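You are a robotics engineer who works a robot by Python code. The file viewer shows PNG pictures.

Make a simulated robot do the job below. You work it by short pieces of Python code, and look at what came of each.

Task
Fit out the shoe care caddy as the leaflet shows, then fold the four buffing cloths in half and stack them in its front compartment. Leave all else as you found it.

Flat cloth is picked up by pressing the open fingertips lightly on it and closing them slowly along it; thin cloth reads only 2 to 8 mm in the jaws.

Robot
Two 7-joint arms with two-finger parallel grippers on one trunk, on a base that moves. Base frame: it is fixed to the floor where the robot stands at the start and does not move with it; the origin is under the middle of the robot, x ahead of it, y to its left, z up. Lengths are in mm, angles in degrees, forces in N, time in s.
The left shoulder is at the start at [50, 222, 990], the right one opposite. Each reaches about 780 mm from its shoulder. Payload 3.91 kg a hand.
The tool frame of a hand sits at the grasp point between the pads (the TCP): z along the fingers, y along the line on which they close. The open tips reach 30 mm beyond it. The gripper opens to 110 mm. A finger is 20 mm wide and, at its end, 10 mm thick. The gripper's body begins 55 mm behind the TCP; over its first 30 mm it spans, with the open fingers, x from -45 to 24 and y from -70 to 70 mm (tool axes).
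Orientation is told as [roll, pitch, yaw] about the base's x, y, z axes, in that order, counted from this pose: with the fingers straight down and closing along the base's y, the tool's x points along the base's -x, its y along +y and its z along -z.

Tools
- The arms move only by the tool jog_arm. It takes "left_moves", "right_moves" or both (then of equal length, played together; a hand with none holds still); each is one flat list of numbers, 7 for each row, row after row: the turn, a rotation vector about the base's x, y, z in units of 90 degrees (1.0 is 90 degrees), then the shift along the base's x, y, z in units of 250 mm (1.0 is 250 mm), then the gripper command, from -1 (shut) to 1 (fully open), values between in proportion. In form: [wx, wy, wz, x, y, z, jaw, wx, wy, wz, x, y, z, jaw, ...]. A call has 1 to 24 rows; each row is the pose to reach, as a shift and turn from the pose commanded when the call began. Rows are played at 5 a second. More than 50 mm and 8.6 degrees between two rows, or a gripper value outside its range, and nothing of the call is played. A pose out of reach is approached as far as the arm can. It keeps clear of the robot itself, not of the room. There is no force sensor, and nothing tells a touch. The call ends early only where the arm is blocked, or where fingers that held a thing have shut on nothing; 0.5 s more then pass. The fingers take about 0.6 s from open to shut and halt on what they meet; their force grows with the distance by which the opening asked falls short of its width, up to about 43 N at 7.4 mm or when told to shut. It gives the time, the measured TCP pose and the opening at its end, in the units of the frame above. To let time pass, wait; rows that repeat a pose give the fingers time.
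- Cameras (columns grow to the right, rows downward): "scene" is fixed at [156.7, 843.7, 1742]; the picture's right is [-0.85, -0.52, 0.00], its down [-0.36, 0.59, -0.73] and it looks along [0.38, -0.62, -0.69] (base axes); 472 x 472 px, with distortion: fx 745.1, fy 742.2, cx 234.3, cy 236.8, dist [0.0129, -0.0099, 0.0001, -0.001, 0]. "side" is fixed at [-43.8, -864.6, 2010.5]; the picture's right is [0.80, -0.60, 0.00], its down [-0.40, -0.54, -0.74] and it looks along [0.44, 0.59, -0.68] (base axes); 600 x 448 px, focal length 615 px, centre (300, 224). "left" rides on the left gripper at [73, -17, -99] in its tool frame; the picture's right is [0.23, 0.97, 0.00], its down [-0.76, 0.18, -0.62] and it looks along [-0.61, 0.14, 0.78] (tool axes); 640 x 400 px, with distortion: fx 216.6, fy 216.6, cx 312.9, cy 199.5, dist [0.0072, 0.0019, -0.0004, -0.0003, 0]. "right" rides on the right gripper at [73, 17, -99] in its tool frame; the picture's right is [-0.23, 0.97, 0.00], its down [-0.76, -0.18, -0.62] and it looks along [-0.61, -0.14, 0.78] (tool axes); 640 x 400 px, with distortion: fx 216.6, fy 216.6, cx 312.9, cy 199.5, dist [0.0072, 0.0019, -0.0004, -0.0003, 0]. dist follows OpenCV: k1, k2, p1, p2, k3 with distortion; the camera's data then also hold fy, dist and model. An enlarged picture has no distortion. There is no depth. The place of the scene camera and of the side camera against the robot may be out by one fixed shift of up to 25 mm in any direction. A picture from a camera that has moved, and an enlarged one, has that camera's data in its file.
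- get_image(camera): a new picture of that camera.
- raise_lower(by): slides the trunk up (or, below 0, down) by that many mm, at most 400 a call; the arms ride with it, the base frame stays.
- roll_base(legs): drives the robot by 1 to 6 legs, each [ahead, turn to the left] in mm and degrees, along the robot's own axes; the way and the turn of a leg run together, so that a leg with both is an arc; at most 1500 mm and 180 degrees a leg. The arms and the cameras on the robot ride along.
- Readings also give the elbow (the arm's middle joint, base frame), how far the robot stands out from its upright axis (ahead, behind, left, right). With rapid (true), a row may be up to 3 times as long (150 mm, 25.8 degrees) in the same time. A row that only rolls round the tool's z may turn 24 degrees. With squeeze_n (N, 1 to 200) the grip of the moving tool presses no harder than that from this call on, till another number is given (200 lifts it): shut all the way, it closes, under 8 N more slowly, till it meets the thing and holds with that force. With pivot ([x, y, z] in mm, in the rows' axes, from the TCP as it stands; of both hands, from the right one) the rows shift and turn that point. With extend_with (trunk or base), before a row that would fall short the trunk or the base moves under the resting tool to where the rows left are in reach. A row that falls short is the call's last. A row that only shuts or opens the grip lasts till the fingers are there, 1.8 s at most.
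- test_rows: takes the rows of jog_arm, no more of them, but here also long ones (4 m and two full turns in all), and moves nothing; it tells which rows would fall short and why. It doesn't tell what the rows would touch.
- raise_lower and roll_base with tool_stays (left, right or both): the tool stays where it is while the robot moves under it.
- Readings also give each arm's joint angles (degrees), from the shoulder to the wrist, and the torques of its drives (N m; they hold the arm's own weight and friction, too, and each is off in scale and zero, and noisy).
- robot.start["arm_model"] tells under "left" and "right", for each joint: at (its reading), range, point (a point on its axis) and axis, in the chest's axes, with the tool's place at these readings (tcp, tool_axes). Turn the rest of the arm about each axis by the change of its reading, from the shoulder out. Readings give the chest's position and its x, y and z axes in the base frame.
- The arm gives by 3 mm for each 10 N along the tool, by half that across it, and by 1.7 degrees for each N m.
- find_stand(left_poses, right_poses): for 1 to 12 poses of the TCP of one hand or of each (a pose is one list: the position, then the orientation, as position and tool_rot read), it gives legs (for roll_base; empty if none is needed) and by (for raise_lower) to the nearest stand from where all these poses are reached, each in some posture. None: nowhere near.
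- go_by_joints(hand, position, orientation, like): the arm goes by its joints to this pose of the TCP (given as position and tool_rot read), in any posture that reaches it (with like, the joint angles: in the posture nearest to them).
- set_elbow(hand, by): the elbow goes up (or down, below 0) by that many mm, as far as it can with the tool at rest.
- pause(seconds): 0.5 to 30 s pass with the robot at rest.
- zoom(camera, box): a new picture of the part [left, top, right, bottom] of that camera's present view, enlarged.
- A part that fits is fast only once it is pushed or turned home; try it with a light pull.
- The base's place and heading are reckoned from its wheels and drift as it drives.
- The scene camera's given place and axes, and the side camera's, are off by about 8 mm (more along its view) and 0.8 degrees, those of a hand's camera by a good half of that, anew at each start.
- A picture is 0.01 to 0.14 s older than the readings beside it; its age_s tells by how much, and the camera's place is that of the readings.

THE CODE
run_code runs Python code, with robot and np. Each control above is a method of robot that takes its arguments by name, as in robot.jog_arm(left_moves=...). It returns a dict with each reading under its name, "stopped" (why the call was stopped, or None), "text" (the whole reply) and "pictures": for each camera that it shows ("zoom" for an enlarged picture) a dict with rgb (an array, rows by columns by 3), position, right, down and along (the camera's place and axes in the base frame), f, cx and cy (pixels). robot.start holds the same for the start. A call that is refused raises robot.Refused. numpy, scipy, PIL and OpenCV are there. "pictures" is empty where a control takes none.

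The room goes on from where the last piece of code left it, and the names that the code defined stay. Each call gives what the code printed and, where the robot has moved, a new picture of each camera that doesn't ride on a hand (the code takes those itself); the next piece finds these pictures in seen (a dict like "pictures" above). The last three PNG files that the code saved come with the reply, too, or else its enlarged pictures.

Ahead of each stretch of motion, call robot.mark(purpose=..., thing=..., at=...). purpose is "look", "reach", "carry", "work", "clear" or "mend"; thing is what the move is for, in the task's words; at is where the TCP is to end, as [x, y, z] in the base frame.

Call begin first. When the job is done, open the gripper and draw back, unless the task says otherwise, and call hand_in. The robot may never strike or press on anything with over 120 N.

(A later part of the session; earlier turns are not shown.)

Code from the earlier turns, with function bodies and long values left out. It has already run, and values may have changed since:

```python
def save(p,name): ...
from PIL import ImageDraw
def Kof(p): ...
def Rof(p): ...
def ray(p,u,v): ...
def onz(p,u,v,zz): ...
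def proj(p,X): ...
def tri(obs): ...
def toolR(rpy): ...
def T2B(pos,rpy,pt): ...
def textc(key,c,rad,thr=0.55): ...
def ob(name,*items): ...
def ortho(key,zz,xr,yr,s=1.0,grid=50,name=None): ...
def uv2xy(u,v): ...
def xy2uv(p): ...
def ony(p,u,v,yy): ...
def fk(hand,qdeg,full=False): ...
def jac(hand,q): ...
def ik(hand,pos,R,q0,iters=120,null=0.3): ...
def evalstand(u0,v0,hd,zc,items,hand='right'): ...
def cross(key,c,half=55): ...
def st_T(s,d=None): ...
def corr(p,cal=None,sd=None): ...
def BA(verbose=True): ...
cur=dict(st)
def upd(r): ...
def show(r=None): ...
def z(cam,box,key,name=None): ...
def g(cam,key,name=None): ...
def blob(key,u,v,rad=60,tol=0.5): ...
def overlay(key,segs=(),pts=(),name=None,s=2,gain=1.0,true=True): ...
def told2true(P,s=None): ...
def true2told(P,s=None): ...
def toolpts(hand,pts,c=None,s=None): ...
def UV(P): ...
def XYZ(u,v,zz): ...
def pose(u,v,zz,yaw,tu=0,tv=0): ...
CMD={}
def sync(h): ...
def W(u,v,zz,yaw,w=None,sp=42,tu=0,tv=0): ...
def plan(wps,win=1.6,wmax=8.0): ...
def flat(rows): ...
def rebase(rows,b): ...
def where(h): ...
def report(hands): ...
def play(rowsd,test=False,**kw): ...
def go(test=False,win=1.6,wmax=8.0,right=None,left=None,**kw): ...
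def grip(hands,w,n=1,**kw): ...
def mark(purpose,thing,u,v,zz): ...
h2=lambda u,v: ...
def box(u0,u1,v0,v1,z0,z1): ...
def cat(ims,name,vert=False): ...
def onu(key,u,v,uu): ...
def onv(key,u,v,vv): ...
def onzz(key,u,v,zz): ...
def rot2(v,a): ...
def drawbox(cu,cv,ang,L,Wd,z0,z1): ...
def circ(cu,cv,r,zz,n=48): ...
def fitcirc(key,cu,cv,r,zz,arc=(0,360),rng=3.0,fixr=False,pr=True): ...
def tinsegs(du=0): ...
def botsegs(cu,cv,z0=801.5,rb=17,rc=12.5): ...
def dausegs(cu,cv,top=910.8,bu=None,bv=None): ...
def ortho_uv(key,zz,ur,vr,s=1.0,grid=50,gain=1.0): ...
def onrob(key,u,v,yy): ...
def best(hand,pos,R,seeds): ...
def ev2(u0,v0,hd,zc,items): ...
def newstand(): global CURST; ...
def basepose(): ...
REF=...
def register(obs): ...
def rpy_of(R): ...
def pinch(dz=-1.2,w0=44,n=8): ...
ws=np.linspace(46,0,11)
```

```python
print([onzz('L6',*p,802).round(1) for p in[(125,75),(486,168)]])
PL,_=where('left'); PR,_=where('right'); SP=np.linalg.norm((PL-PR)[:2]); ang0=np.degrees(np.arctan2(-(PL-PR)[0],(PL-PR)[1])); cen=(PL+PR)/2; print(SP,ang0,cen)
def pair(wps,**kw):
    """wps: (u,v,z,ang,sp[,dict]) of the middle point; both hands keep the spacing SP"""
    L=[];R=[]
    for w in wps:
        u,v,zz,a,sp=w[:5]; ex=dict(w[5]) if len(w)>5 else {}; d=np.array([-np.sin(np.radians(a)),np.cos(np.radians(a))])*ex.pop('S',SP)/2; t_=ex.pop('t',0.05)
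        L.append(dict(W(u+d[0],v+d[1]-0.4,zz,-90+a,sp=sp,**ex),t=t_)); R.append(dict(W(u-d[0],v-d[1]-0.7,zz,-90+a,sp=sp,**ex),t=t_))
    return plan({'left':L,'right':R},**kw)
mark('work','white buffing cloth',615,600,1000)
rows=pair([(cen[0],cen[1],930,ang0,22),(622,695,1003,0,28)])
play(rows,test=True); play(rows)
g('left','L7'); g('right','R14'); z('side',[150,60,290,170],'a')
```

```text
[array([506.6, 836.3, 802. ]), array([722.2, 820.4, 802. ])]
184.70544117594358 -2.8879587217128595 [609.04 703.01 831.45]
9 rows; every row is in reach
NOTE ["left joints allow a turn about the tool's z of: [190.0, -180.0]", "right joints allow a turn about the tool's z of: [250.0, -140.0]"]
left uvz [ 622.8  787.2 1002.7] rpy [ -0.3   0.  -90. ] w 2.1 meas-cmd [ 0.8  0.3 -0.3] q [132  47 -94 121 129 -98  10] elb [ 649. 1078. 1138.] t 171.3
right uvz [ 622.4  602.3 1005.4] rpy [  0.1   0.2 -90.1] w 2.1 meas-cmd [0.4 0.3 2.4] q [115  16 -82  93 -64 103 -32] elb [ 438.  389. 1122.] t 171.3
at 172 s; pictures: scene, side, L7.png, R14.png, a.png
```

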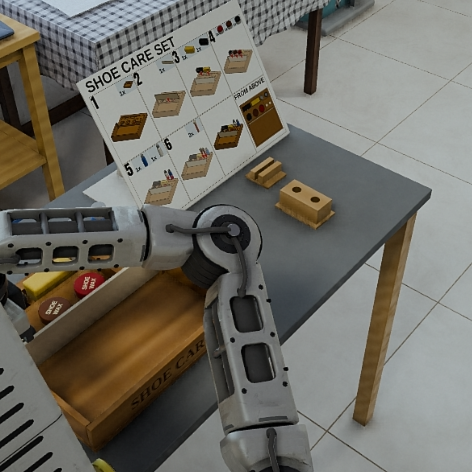

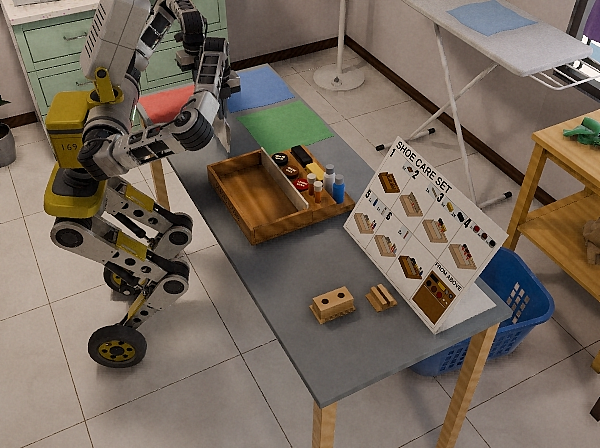

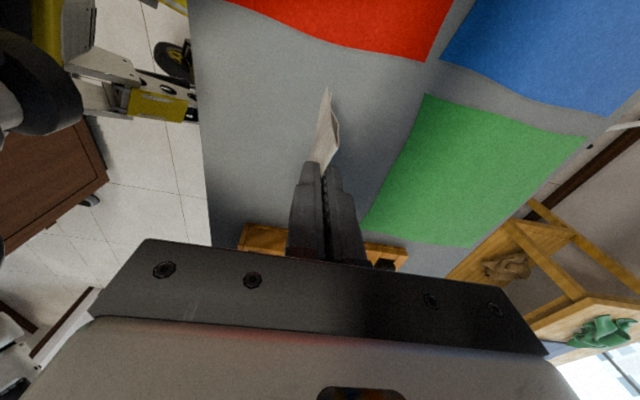

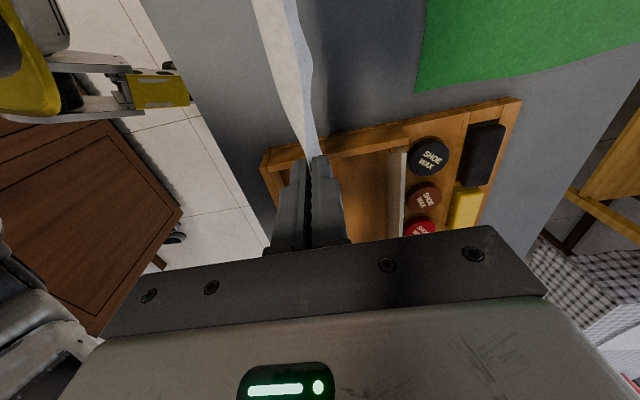

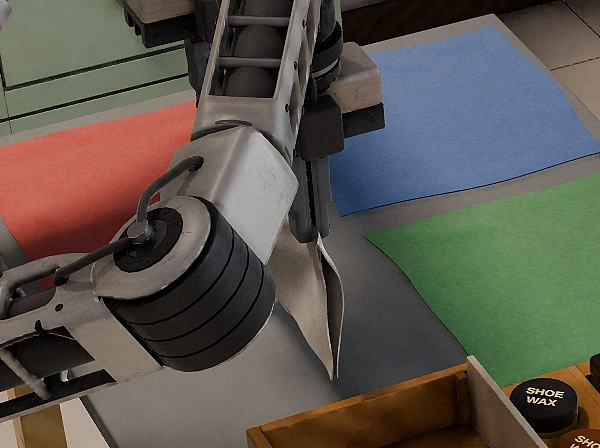

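```python
print('right bottom corner',onu('a',334,380,622)); print('left bottom',onu('L7',329,88,622))
mark('carry','white buffing cloth',696,302,965)
rows=pair([(640,560,1008,0,38),(680,410,1008,0,38),(694,394.5,995,0,22),(696,394.5,965,0,18)],win=2.0)
play(rows,test=True); play(rows)
g('left','L7'); g('right','R14'); z('side',[220,120,340,230],'a'); z('scene',[0,220,250,470],'b')
```

```text
right bottom corner [622.   581.   859.43]
left bottom [622.   829.21 909.8 ]
13 rows; every row is in reach
NOTE ["left joints allow a turn about the tool's z of: [160.0, -190.0]", "right joints allow a turn about the tool's z of: [270.0, -80.0]"]
left uvz [696.8 486.7 964.1] rpy [ -0.3   0.  -90. ] w 2.1 meas-cmd [ 0.8  0.2 -0.9] q [ 115  -13 -101   44  118  -97  -10] elb [ 616.  774. 1111.] t 175.1
right uvz [696.2 302.4 966.3] rpy [  0.1   0.2 -90.1] w 2.1 meas-cmd [0.2 0.9 1.3] q [ 112   32 -100   57  -75  102  -88] elb [ 392.  329. 1092.] t 175.1
at 176 s; pictures: scene, side, R14.png, a.png, b.png
```

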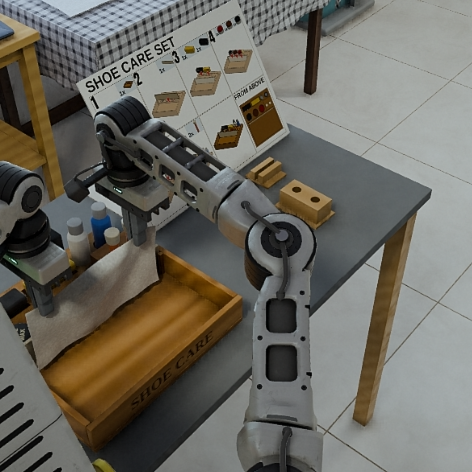

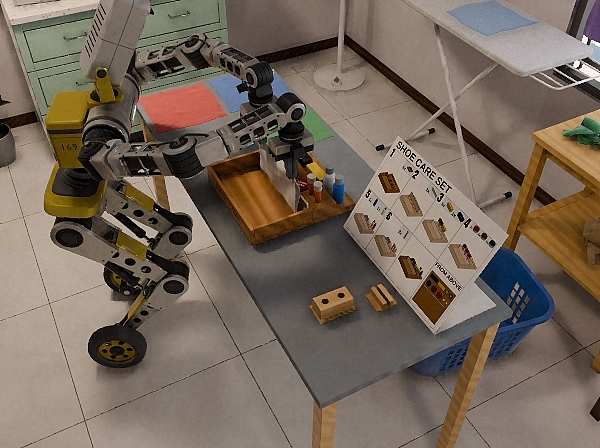

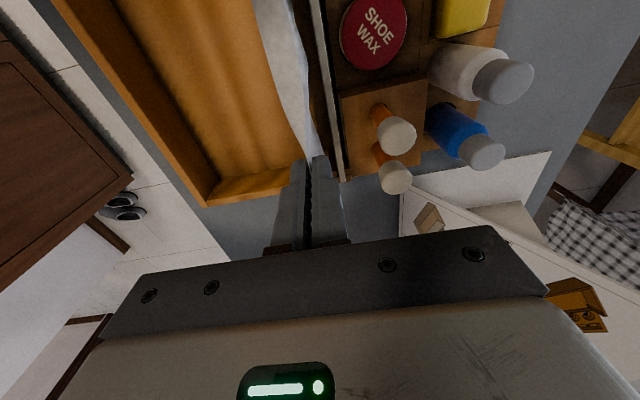

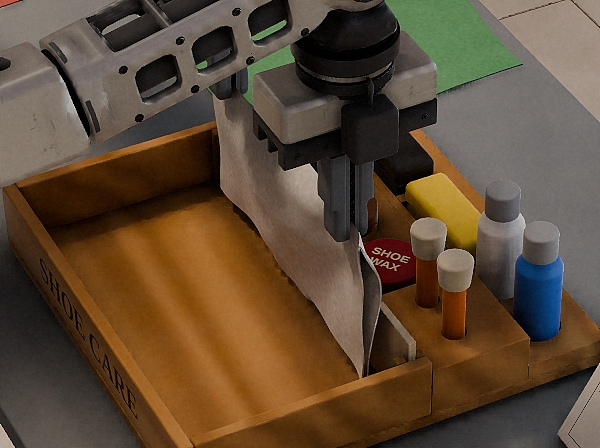

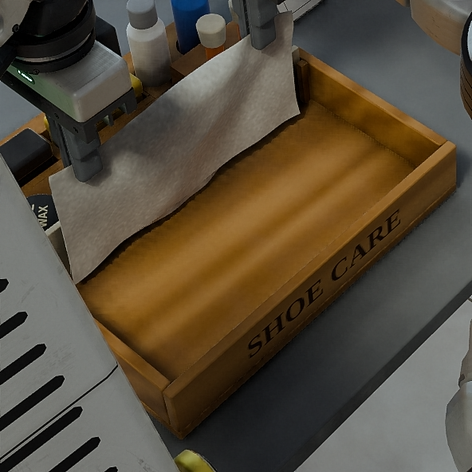

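```python
for nm,p,q_ in[('R',(363,378),(300,114)),('L',(222,194),(75,282)),('mid',(305,293),(210,180))]:
    X,e=tri([(corr('a'),*p),(corr('b'),*q_)]); print(nm,UV(X),e)
def fingers():
    sg=[]
    for h in('left','right'):
        w=cur[h+'_width']/2+10
        sg.append(toolpts(h,[[10,w,30],[-10,w,30],[-10,-w,30],[10,-w,30],[10,w,30]]))
    return sg
comp=[[XYZ(u,v,zz) for u,v in[(549.5,244.5),(713,244.5),(713,544.5),(549.5,544.5),(549.5,244.5)]] for zz in(813.3,859.7)]
overlay('a',fingers()+comp,name='a.png',gain=1.2); overlay('b',fingers()+comp,name='b.png',gain=1.2)
```

```text
R [690.94 273.63 827.98] [2.34 2.34]
L [701.89 518.4  819.42] [1.26 1.26]
mid [698.13 376.88 824.91] [2.4 2.4]
at 176 s; pictures: a.png, b.png
```

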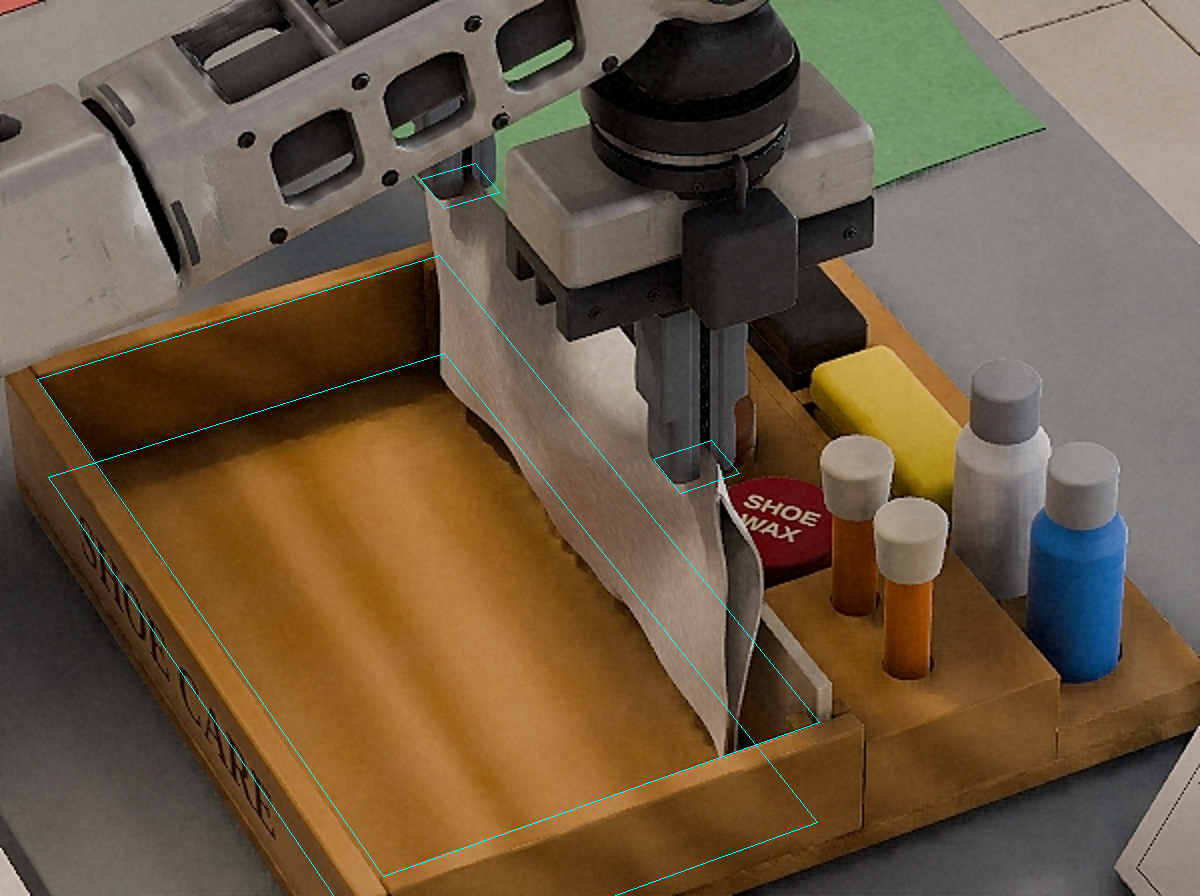

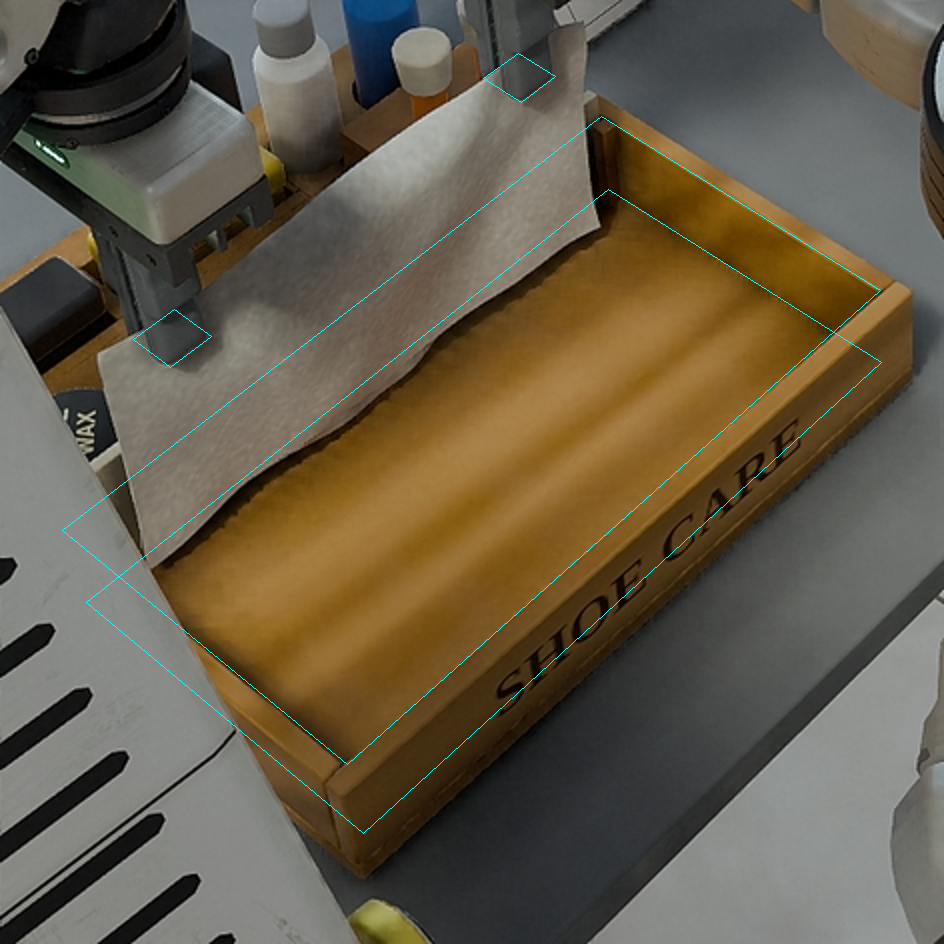

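```python
mark('carry','white buffing cloth',584,302,849)
rows=pair([(688,394.5,953,0,12),(660,394.5,934,0,16),(625,394.5,899,0,18),(596,394.5,865,0,16),(584,394.5,849,0,10)],win=1.4)
play(rows,test=True); play(rows)
g('left','L7'); g('right','R14'); z('side',[200,130,330,250],'a'); z('scene',[0,220,250,470],'b')
```

```text
13 rows; every row is in reach
NOTE ["left joints allow a turn about the tool's z of: [190.0, -170.0]", "right joints allow a turn about the tool's z of: [250.0, -90.0]"]
left uvz [584.3 486.  849. ] rpy [ -0.2   0.1 -90. ] w 2.1 meas-cmd [ 0.3 -0.4 -0. ] q [ 110  -12 -104   75  114  -79   15] elb [ 629.  774. 1087.] t 179.0
right uvz [583.8 302.3 851.4] rpy [  0.1   0.2 -90.1] w 2.1 meas-cmd [-0.2  0.8  2.4] q [ 107   58 -104   98  -81   89  -76] elb [ 275.  268. 1041.] t 179.0
at 179 s; pictures: scene, side, R14.png, a.png, b.png
```

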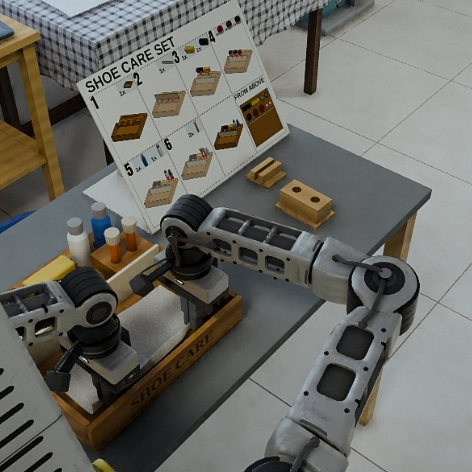

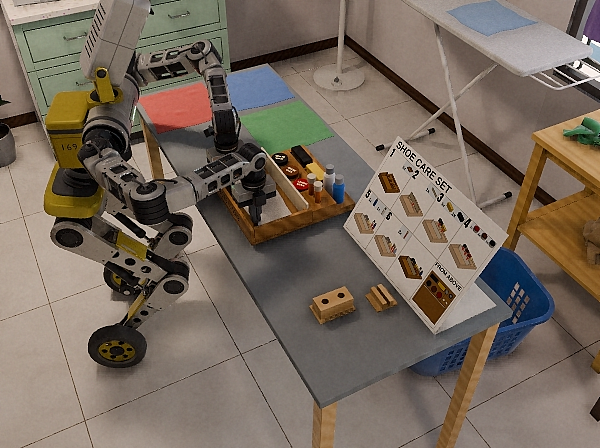

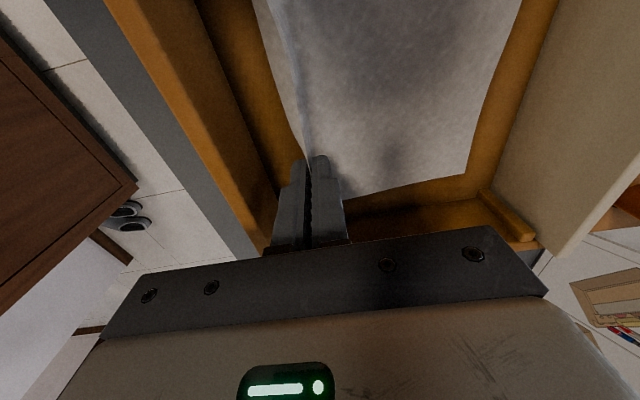

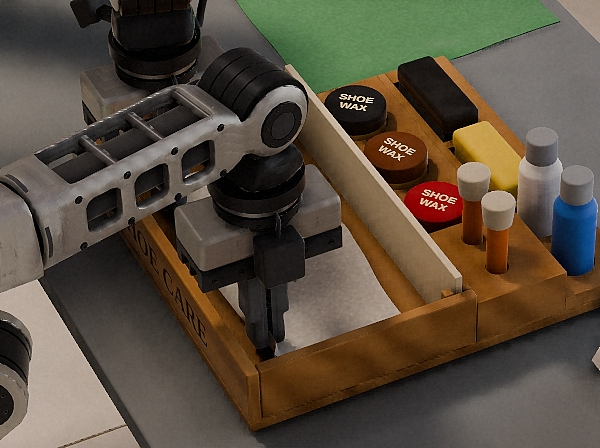

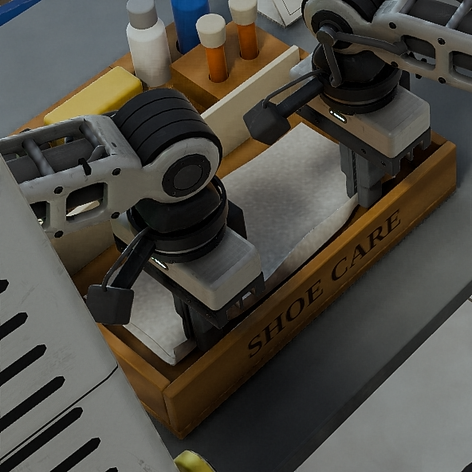

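```python
sync('right'); sync('left')
mark('clear','white buffing cloth',600,302,940)
grip(['left','right'],22)
play(pair([(584,394.5,885,0,14),(610,400,945,0,30,dict(w=44))]))
g('left','L8'); g('right','R15'); z('side',[200,130,330,250],'a'); z('scene',[0,220,250,470],'b')
cat([ortho_uv('b',816,(520,740),(220,570),2.0),ortho_uv('a',816,(520,740),(220,570),2.0)],'c.png')
```

```text
NOTE ["left joints allow a turn about the tool's z of: [190.0, -170.0]", "right joints allow a turn about the tool's z of: [250.0, -90.0]"]
left uvz [584.5 486.2 848.1] rpy [ -0.1   0.1 -90. ] w 22.1 meas-cmd [ 0.2  0.1 -0.9] q [ 110  -12 -105   75  115  -78   15] elb [ 628.  774. 1091.] t 179.6
right uvz [584.  302.4 850.2] rpy [  0.1   0.2 -90.1] w 22.1 meas-cmd [ 0.2  0.1 -1.2] q [ 107   58 -104   98  -81   89  -76] elb [ 275.  267. 1042.] t 179.6
NOTE ["left joints allow a turn about the tool's z of: [180.0, -180.0]", "right joints allow a turn about the tool's z of: [250.0, -90.0]"]
left uvz [610.1 492.6 944.8] rpy [ -0.2  -0.1 -90. ] w 44.6 meas-cmd [ 0.1  0.6 -0.2] q [118  -9 -98  67 120 -89   8] elb [ 621.  790. 1127.] t 181.6
right uvz [610.2 306.2 944.8] rpy [ -0.1   0.  -90.1] w 44.2 meas-cmd [ 0.2 -0.7 -0.2] q [114  50 -99  86 -75 101 -78] elb [ 307.  282. 1076.] t 181.6
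at 182 s; pictures: scene, side, a.png, b.png, c.png
```

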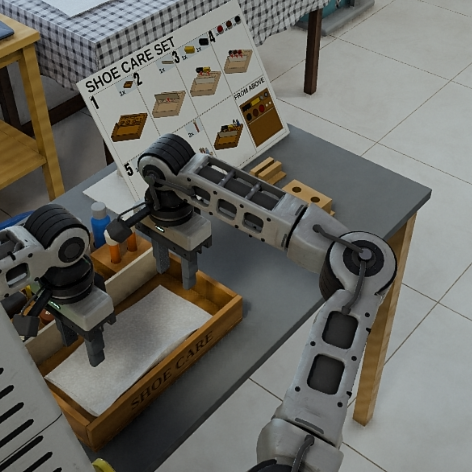

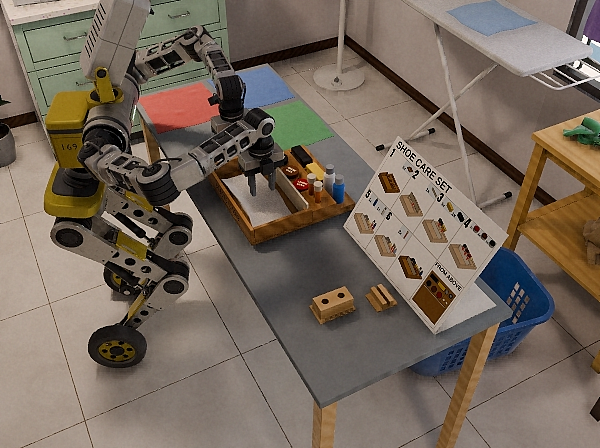

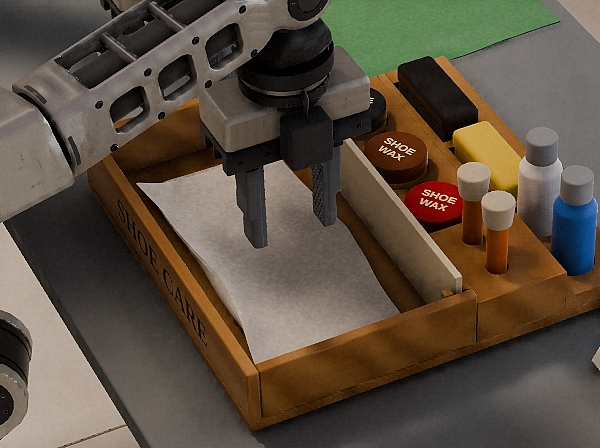

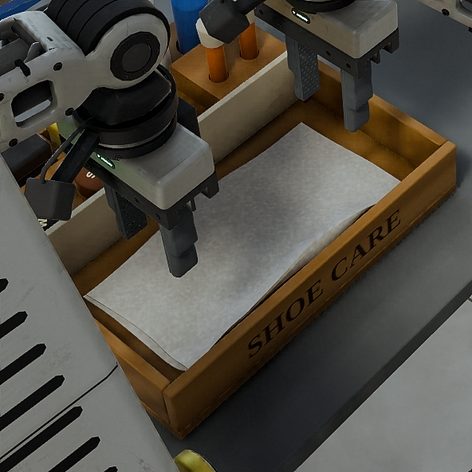

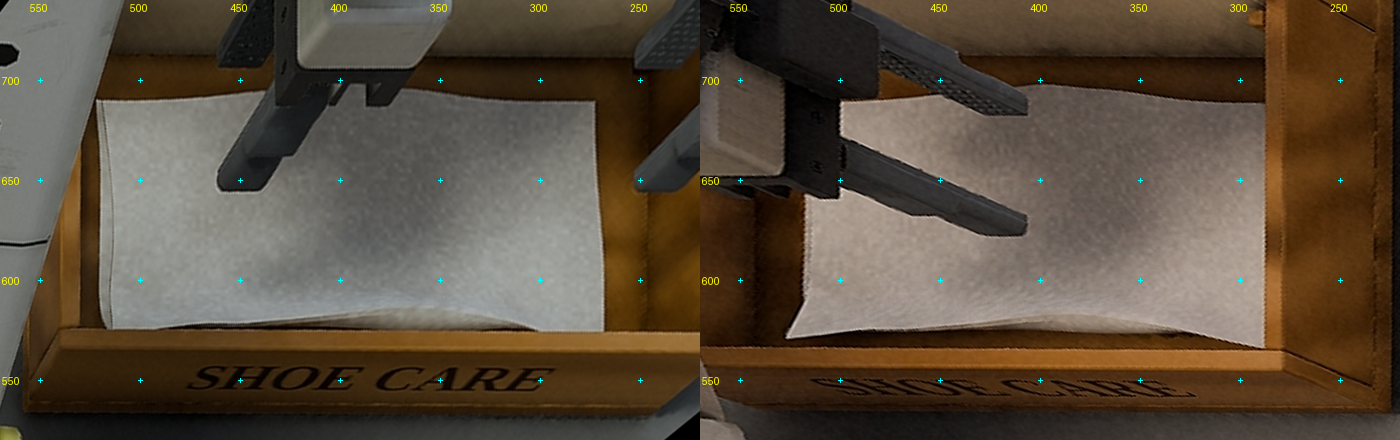

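```python
z('scene',[70,300,230,440],'b2'); z('side',[215,170,295,230],'a2')
overlay('L8',name='a.png',gain=1.5); overlay('b2',name='b.png',gain=1.5); overlay('a2',name='c.png',gain=1.5)
```

```text
at 182 s; pictures: a.png, b.png, c.png
```

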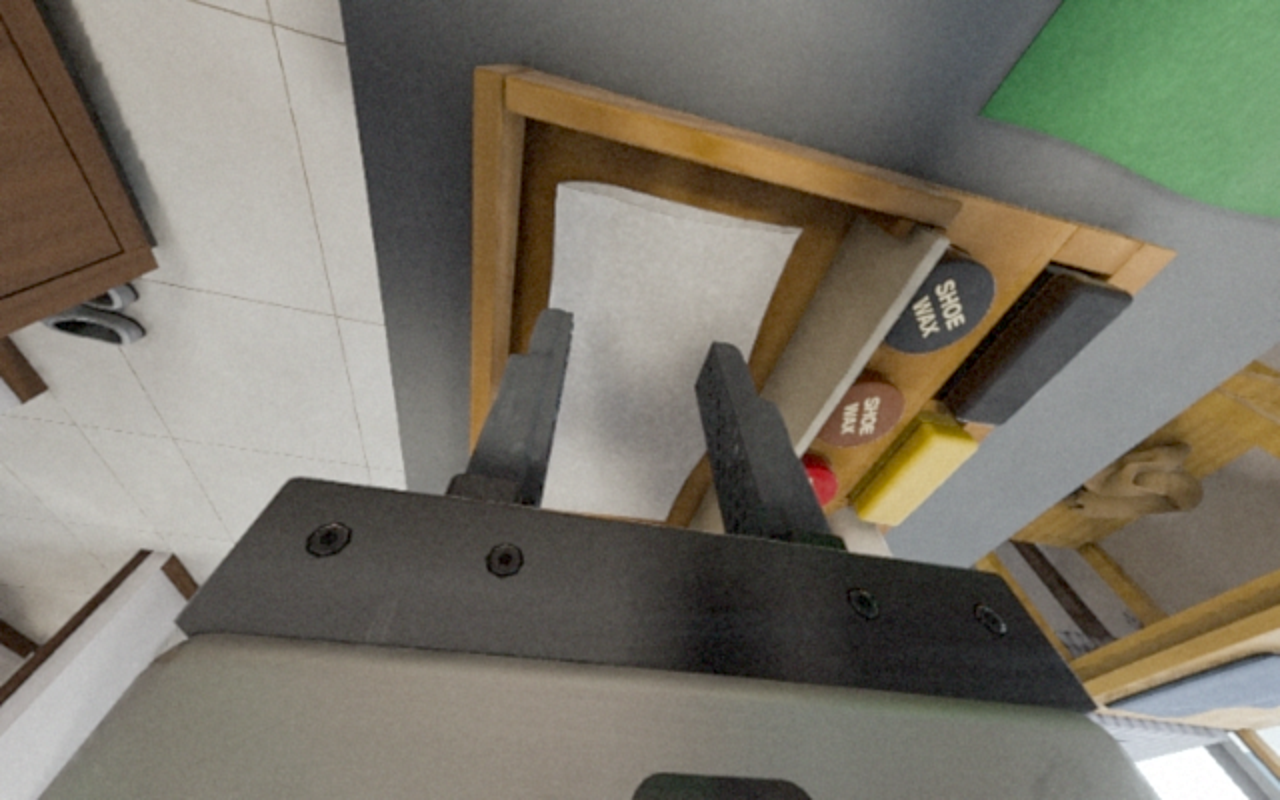

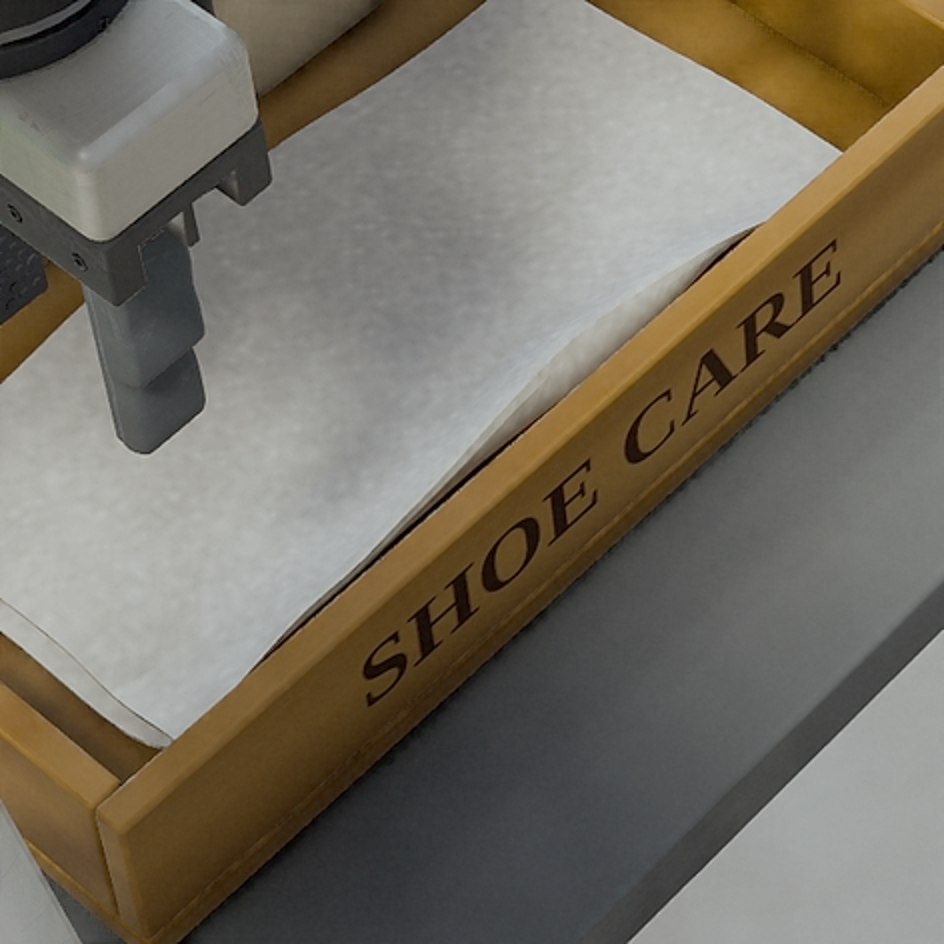

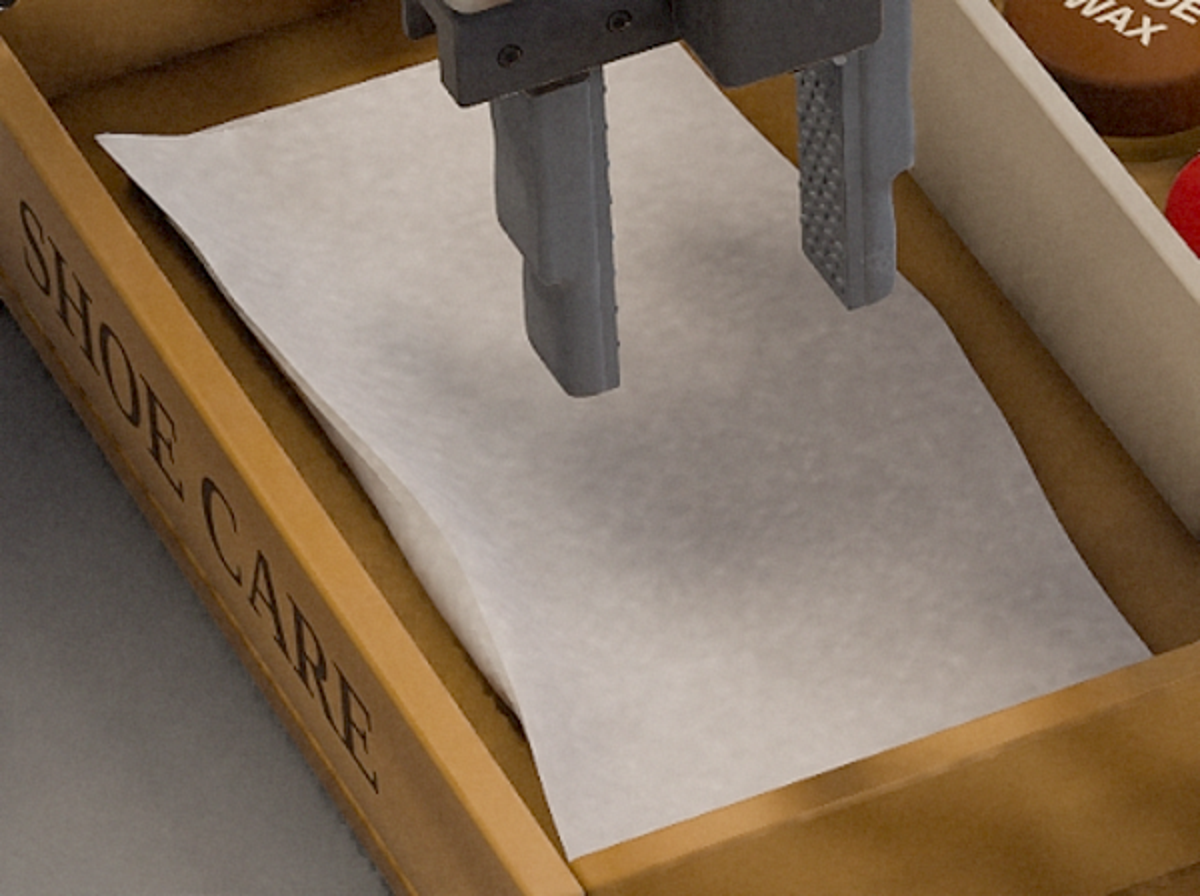

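```python
X,e=tri([(corr('L8'),*h2(558,186)),(corr('a2'),*h2(94,135))]); print('left fold corner',UV(X),e)
for p,q_ in[((570,340),(400,478)),((570,340),(430,512)),((570,340),(455,560)),((440,487),(300,390)),((440,487),(260,335))]:
    X,e=tri([(corr('b2'),*h2(*p)),(corr('a2'),*h2(*q_))]); print('fold',UV(X),e)
X,e=tri([(corr('L8'),*h2(802,229)),(corr('b'),85,297)]); print('left open corner',UV(X),e)
X,e=tri([(corr('b'),302,122),(corr('R15'),*proj(corr('R15'),[XYZ(690,273,816)])[0])]); print(UV(X),e)
overlay('R15',name='a.png',gain=1.5)
cat([ortho_uv('L4',802,(720,1040),(540,1160),1.5),ortho_uv('L7',802,(720,1040),(540,880),1.5)],'b.png')
cat([ortho_uv('L2',802,(720,1040),(540,1160),1.5),ortho_uv('dc',802,(720,1040),(540,1160),1.0)],'c.png')
```

```text
left fold corner [568.05 515.7  825.3 ] [0.57 0.57]
fold [572.73 375.81 839.59] [0.19 0.19]
fold [576.94 371.98 832.33] [0.06 0.06]
fold [580.7  367.42 823.34] [1.34 1.34]
fold [572.72 423.8  826.  ] [0.59 0.59]
fold [566.78 429.17 837.64] [0.22 0.22]
left open corner [693.69 518.64 808.23] [0.03 0.03]
[690.85 270.89 812.59] [0.46 0.46]
at 182 s; pictures: a.png, b.png, c.png
```

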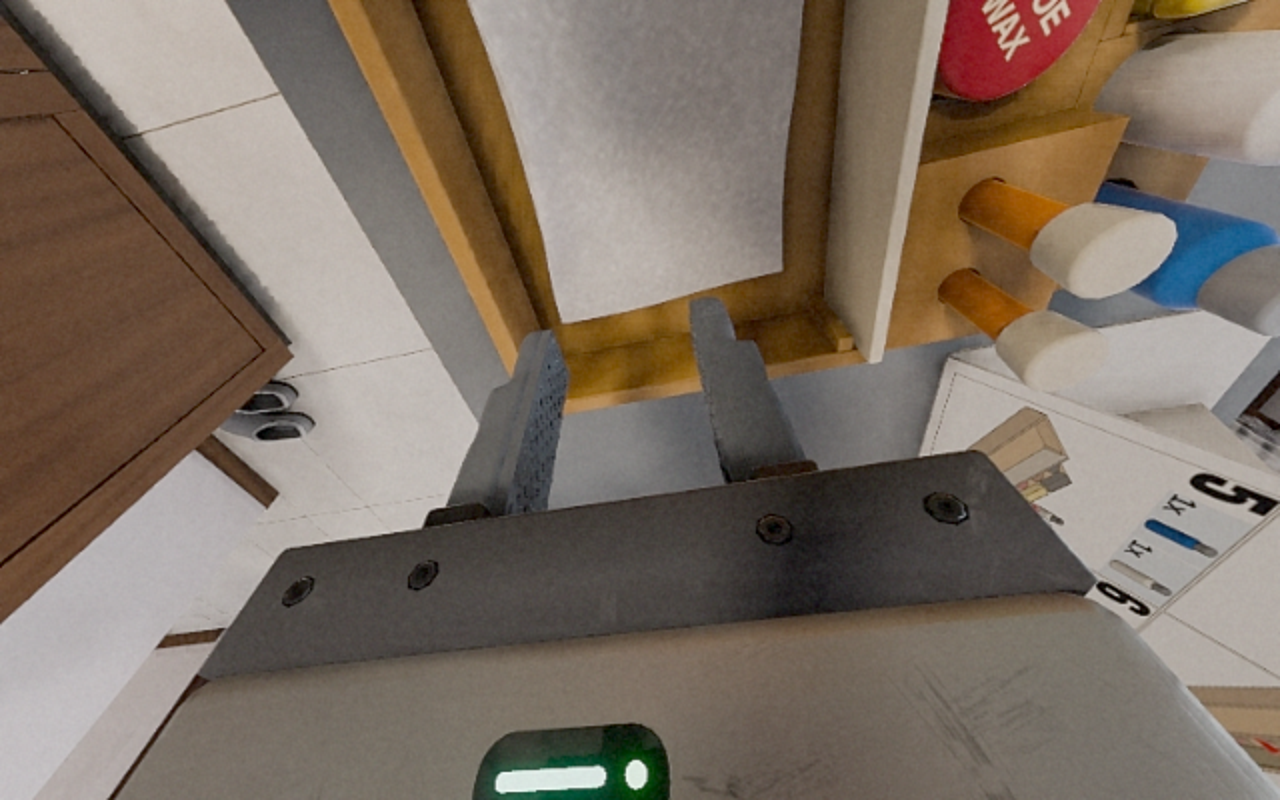

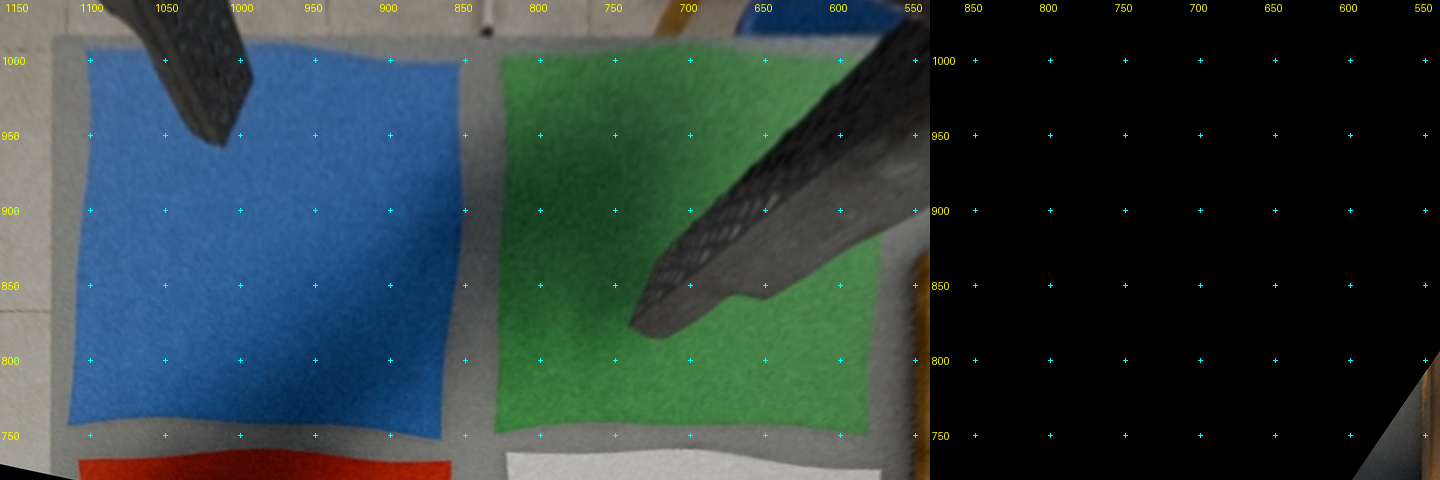

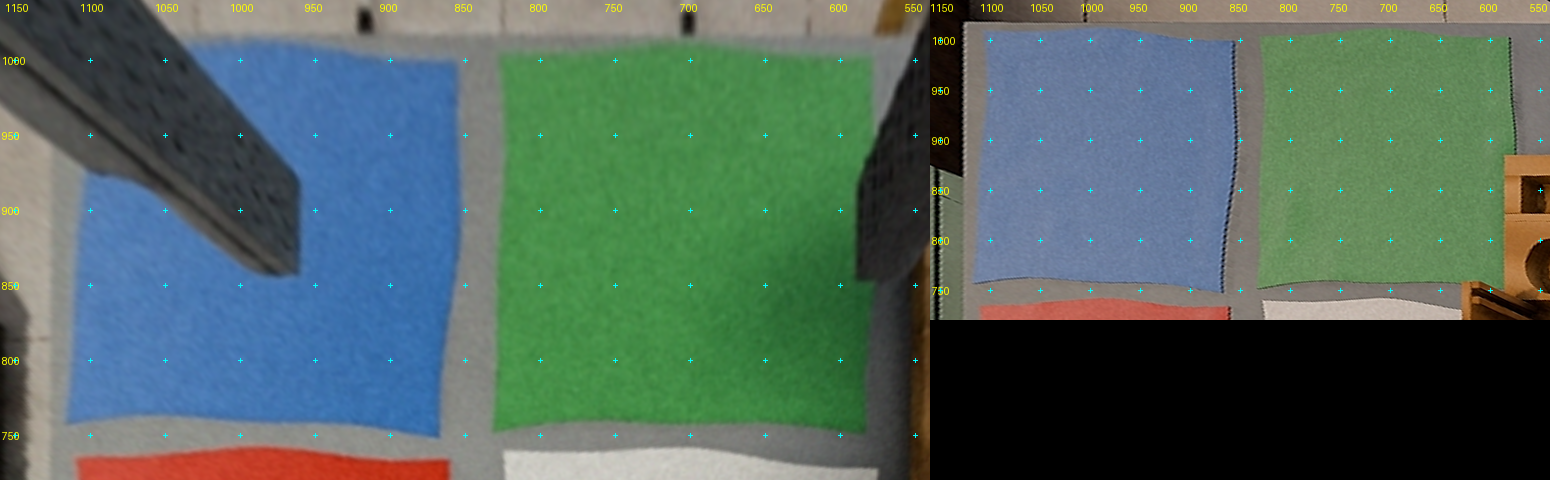

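```python
mark('reach','green buffing cloth',879,606,832)
r=upd(robot.roll_base(legs=[[31,17.5]])); print(r['stopped'])
newstand(); print(basepose()); report(['left','right'])
g('left','L9'); g('right','R16')
def refpts(key):
    q=corr(key); I=overlay(key,pts=[XYZ(*p) for p in REF.values()],gain=1.4); d=ImageDraw.Draw(I)
    for n,p in REF.items():
        if (XYZ(*p)-q['position'])@q['along']>20:
            u,v=proj(q,[XYZ(*p)])[0]*2
            if 0<u<1280 and 0<v<800: d.text((u+6,v+4),n,fill=(255,255,0))
    return I
refpts('L9').save('a.png'); refpts('R16').save('b.png')
```

```text
None
(array([321.49, 754.48]), np.float64(-5.649057211588817))
left uvz [708.3 595.7 944.3] rpy [ -0.2  -0.1 -71.6] w 44.6 meas-cmd [0. 0. 0.] q [118  -9 -98  67 120 -89   8] elb [ 632.  887. 1127.] t 183.2
right uvz [765.  419.6 944.4] rpy [ -0.2   0.  -72.2] w 44.2 meas-cmd [0. 0. 0.] q [ 115   50 -100   86  -75  100  -78] elb [ 488.  308. 1079.] t 183.2
at 183 s; pictures: scene, side, R16.png, a.png, b.png
```

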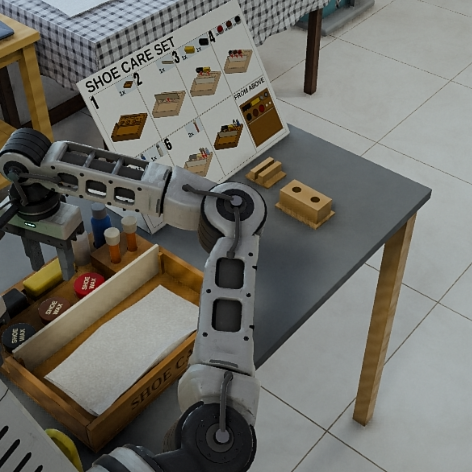

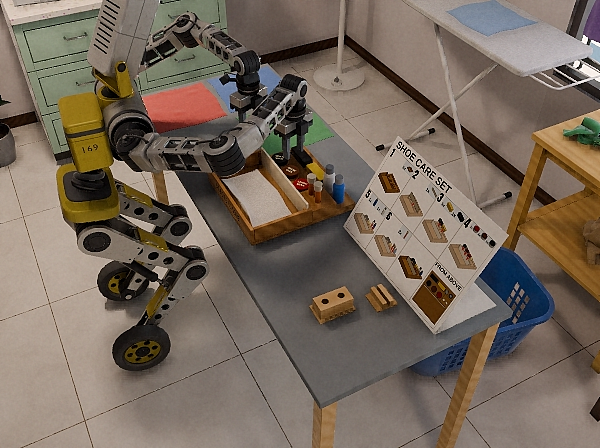

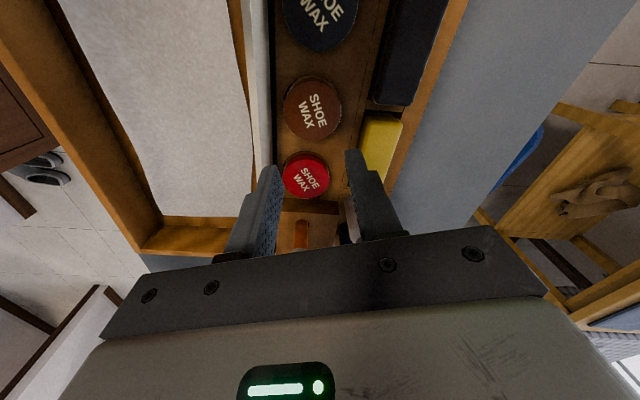

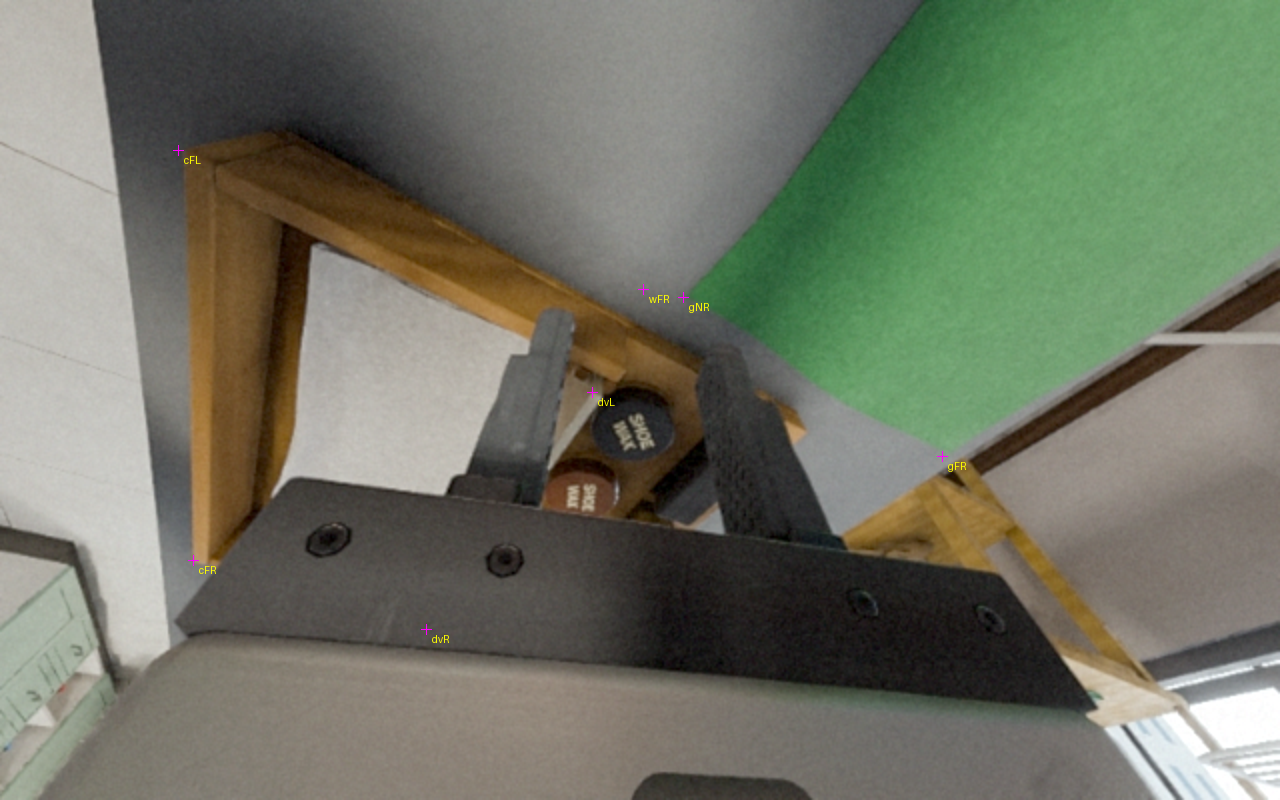

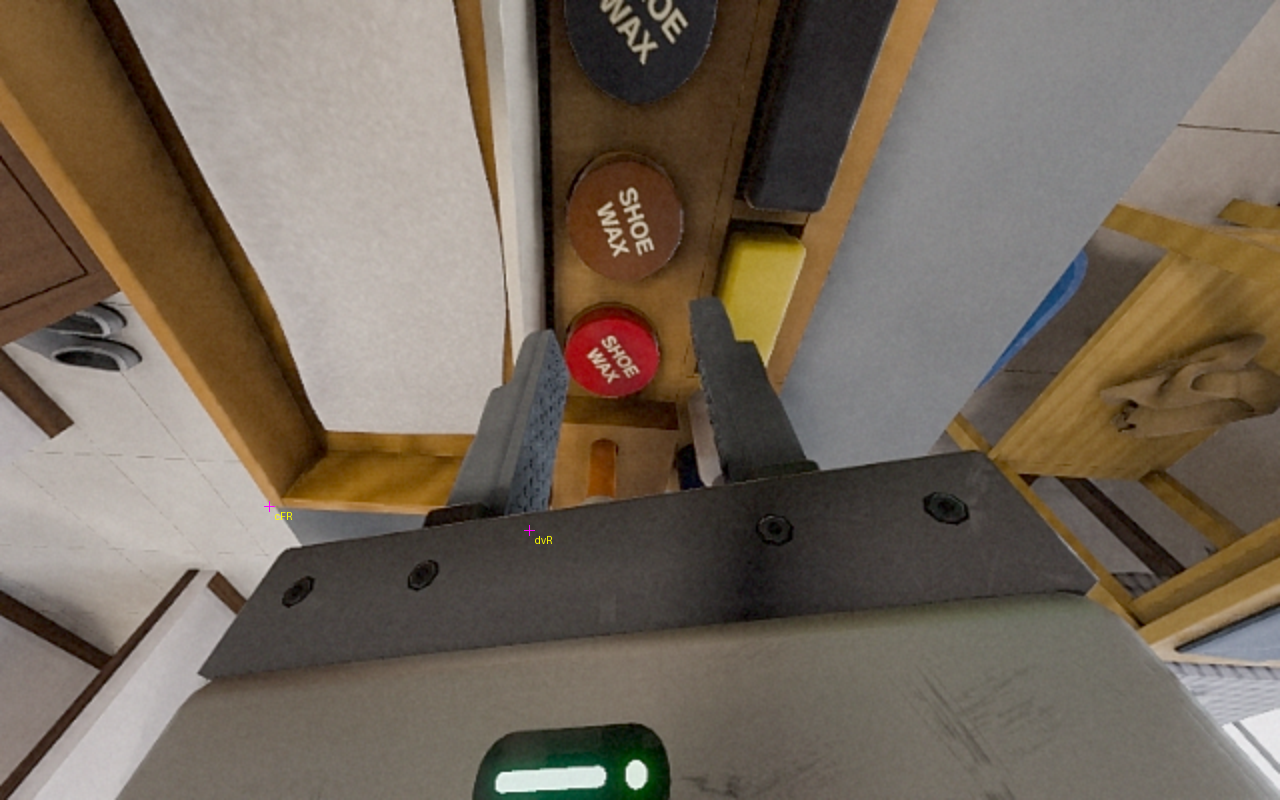

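```python
z('scene',[30,270,230,440],'b2')
SP=186
rows=pair([(868,685,938,0,42,dict(w=46)),(880,699.5,905,-0.6,30)])
play(rows,test=True); play(rows)
g('left','L10'); g('right','R17')
cat([ortho_uv('L10',802,(720,1040),(540,900),1.5),ortho_uv('R17',802,(720,1040),(540,900),1.5,gain=1.3)],'a.png')
```

```text
9 rows; every row is in reach
NOTE ["left joints allow a turn about the tool's z of: [130.0, -220.0]", "right joints allow a turn about the tool's z of: [230.0, -110.0]"]
left uvz [881.5 792.6 904.4] rpy [  0.2   0.1 -90.5] w 44.6 meas-cmd [ 0.6  0.5 -0.6] q [ 108   14 -104   59  110  -91  -42] elb [ 668. 1005. 1082.] t 185.4
right uvz [879.4 606.5 904.3] rpy [ -0.2  -0.1 -90.5] w 44.2 meas-cmd [ 0.4  0.7 -0.7] q [ 105   10 -100   50  -74   94  -56] elb [ 609.  476. 1069.] t 185.4
at 185 s; pictures: scene, side, L10.png, R17.png, a.png
```

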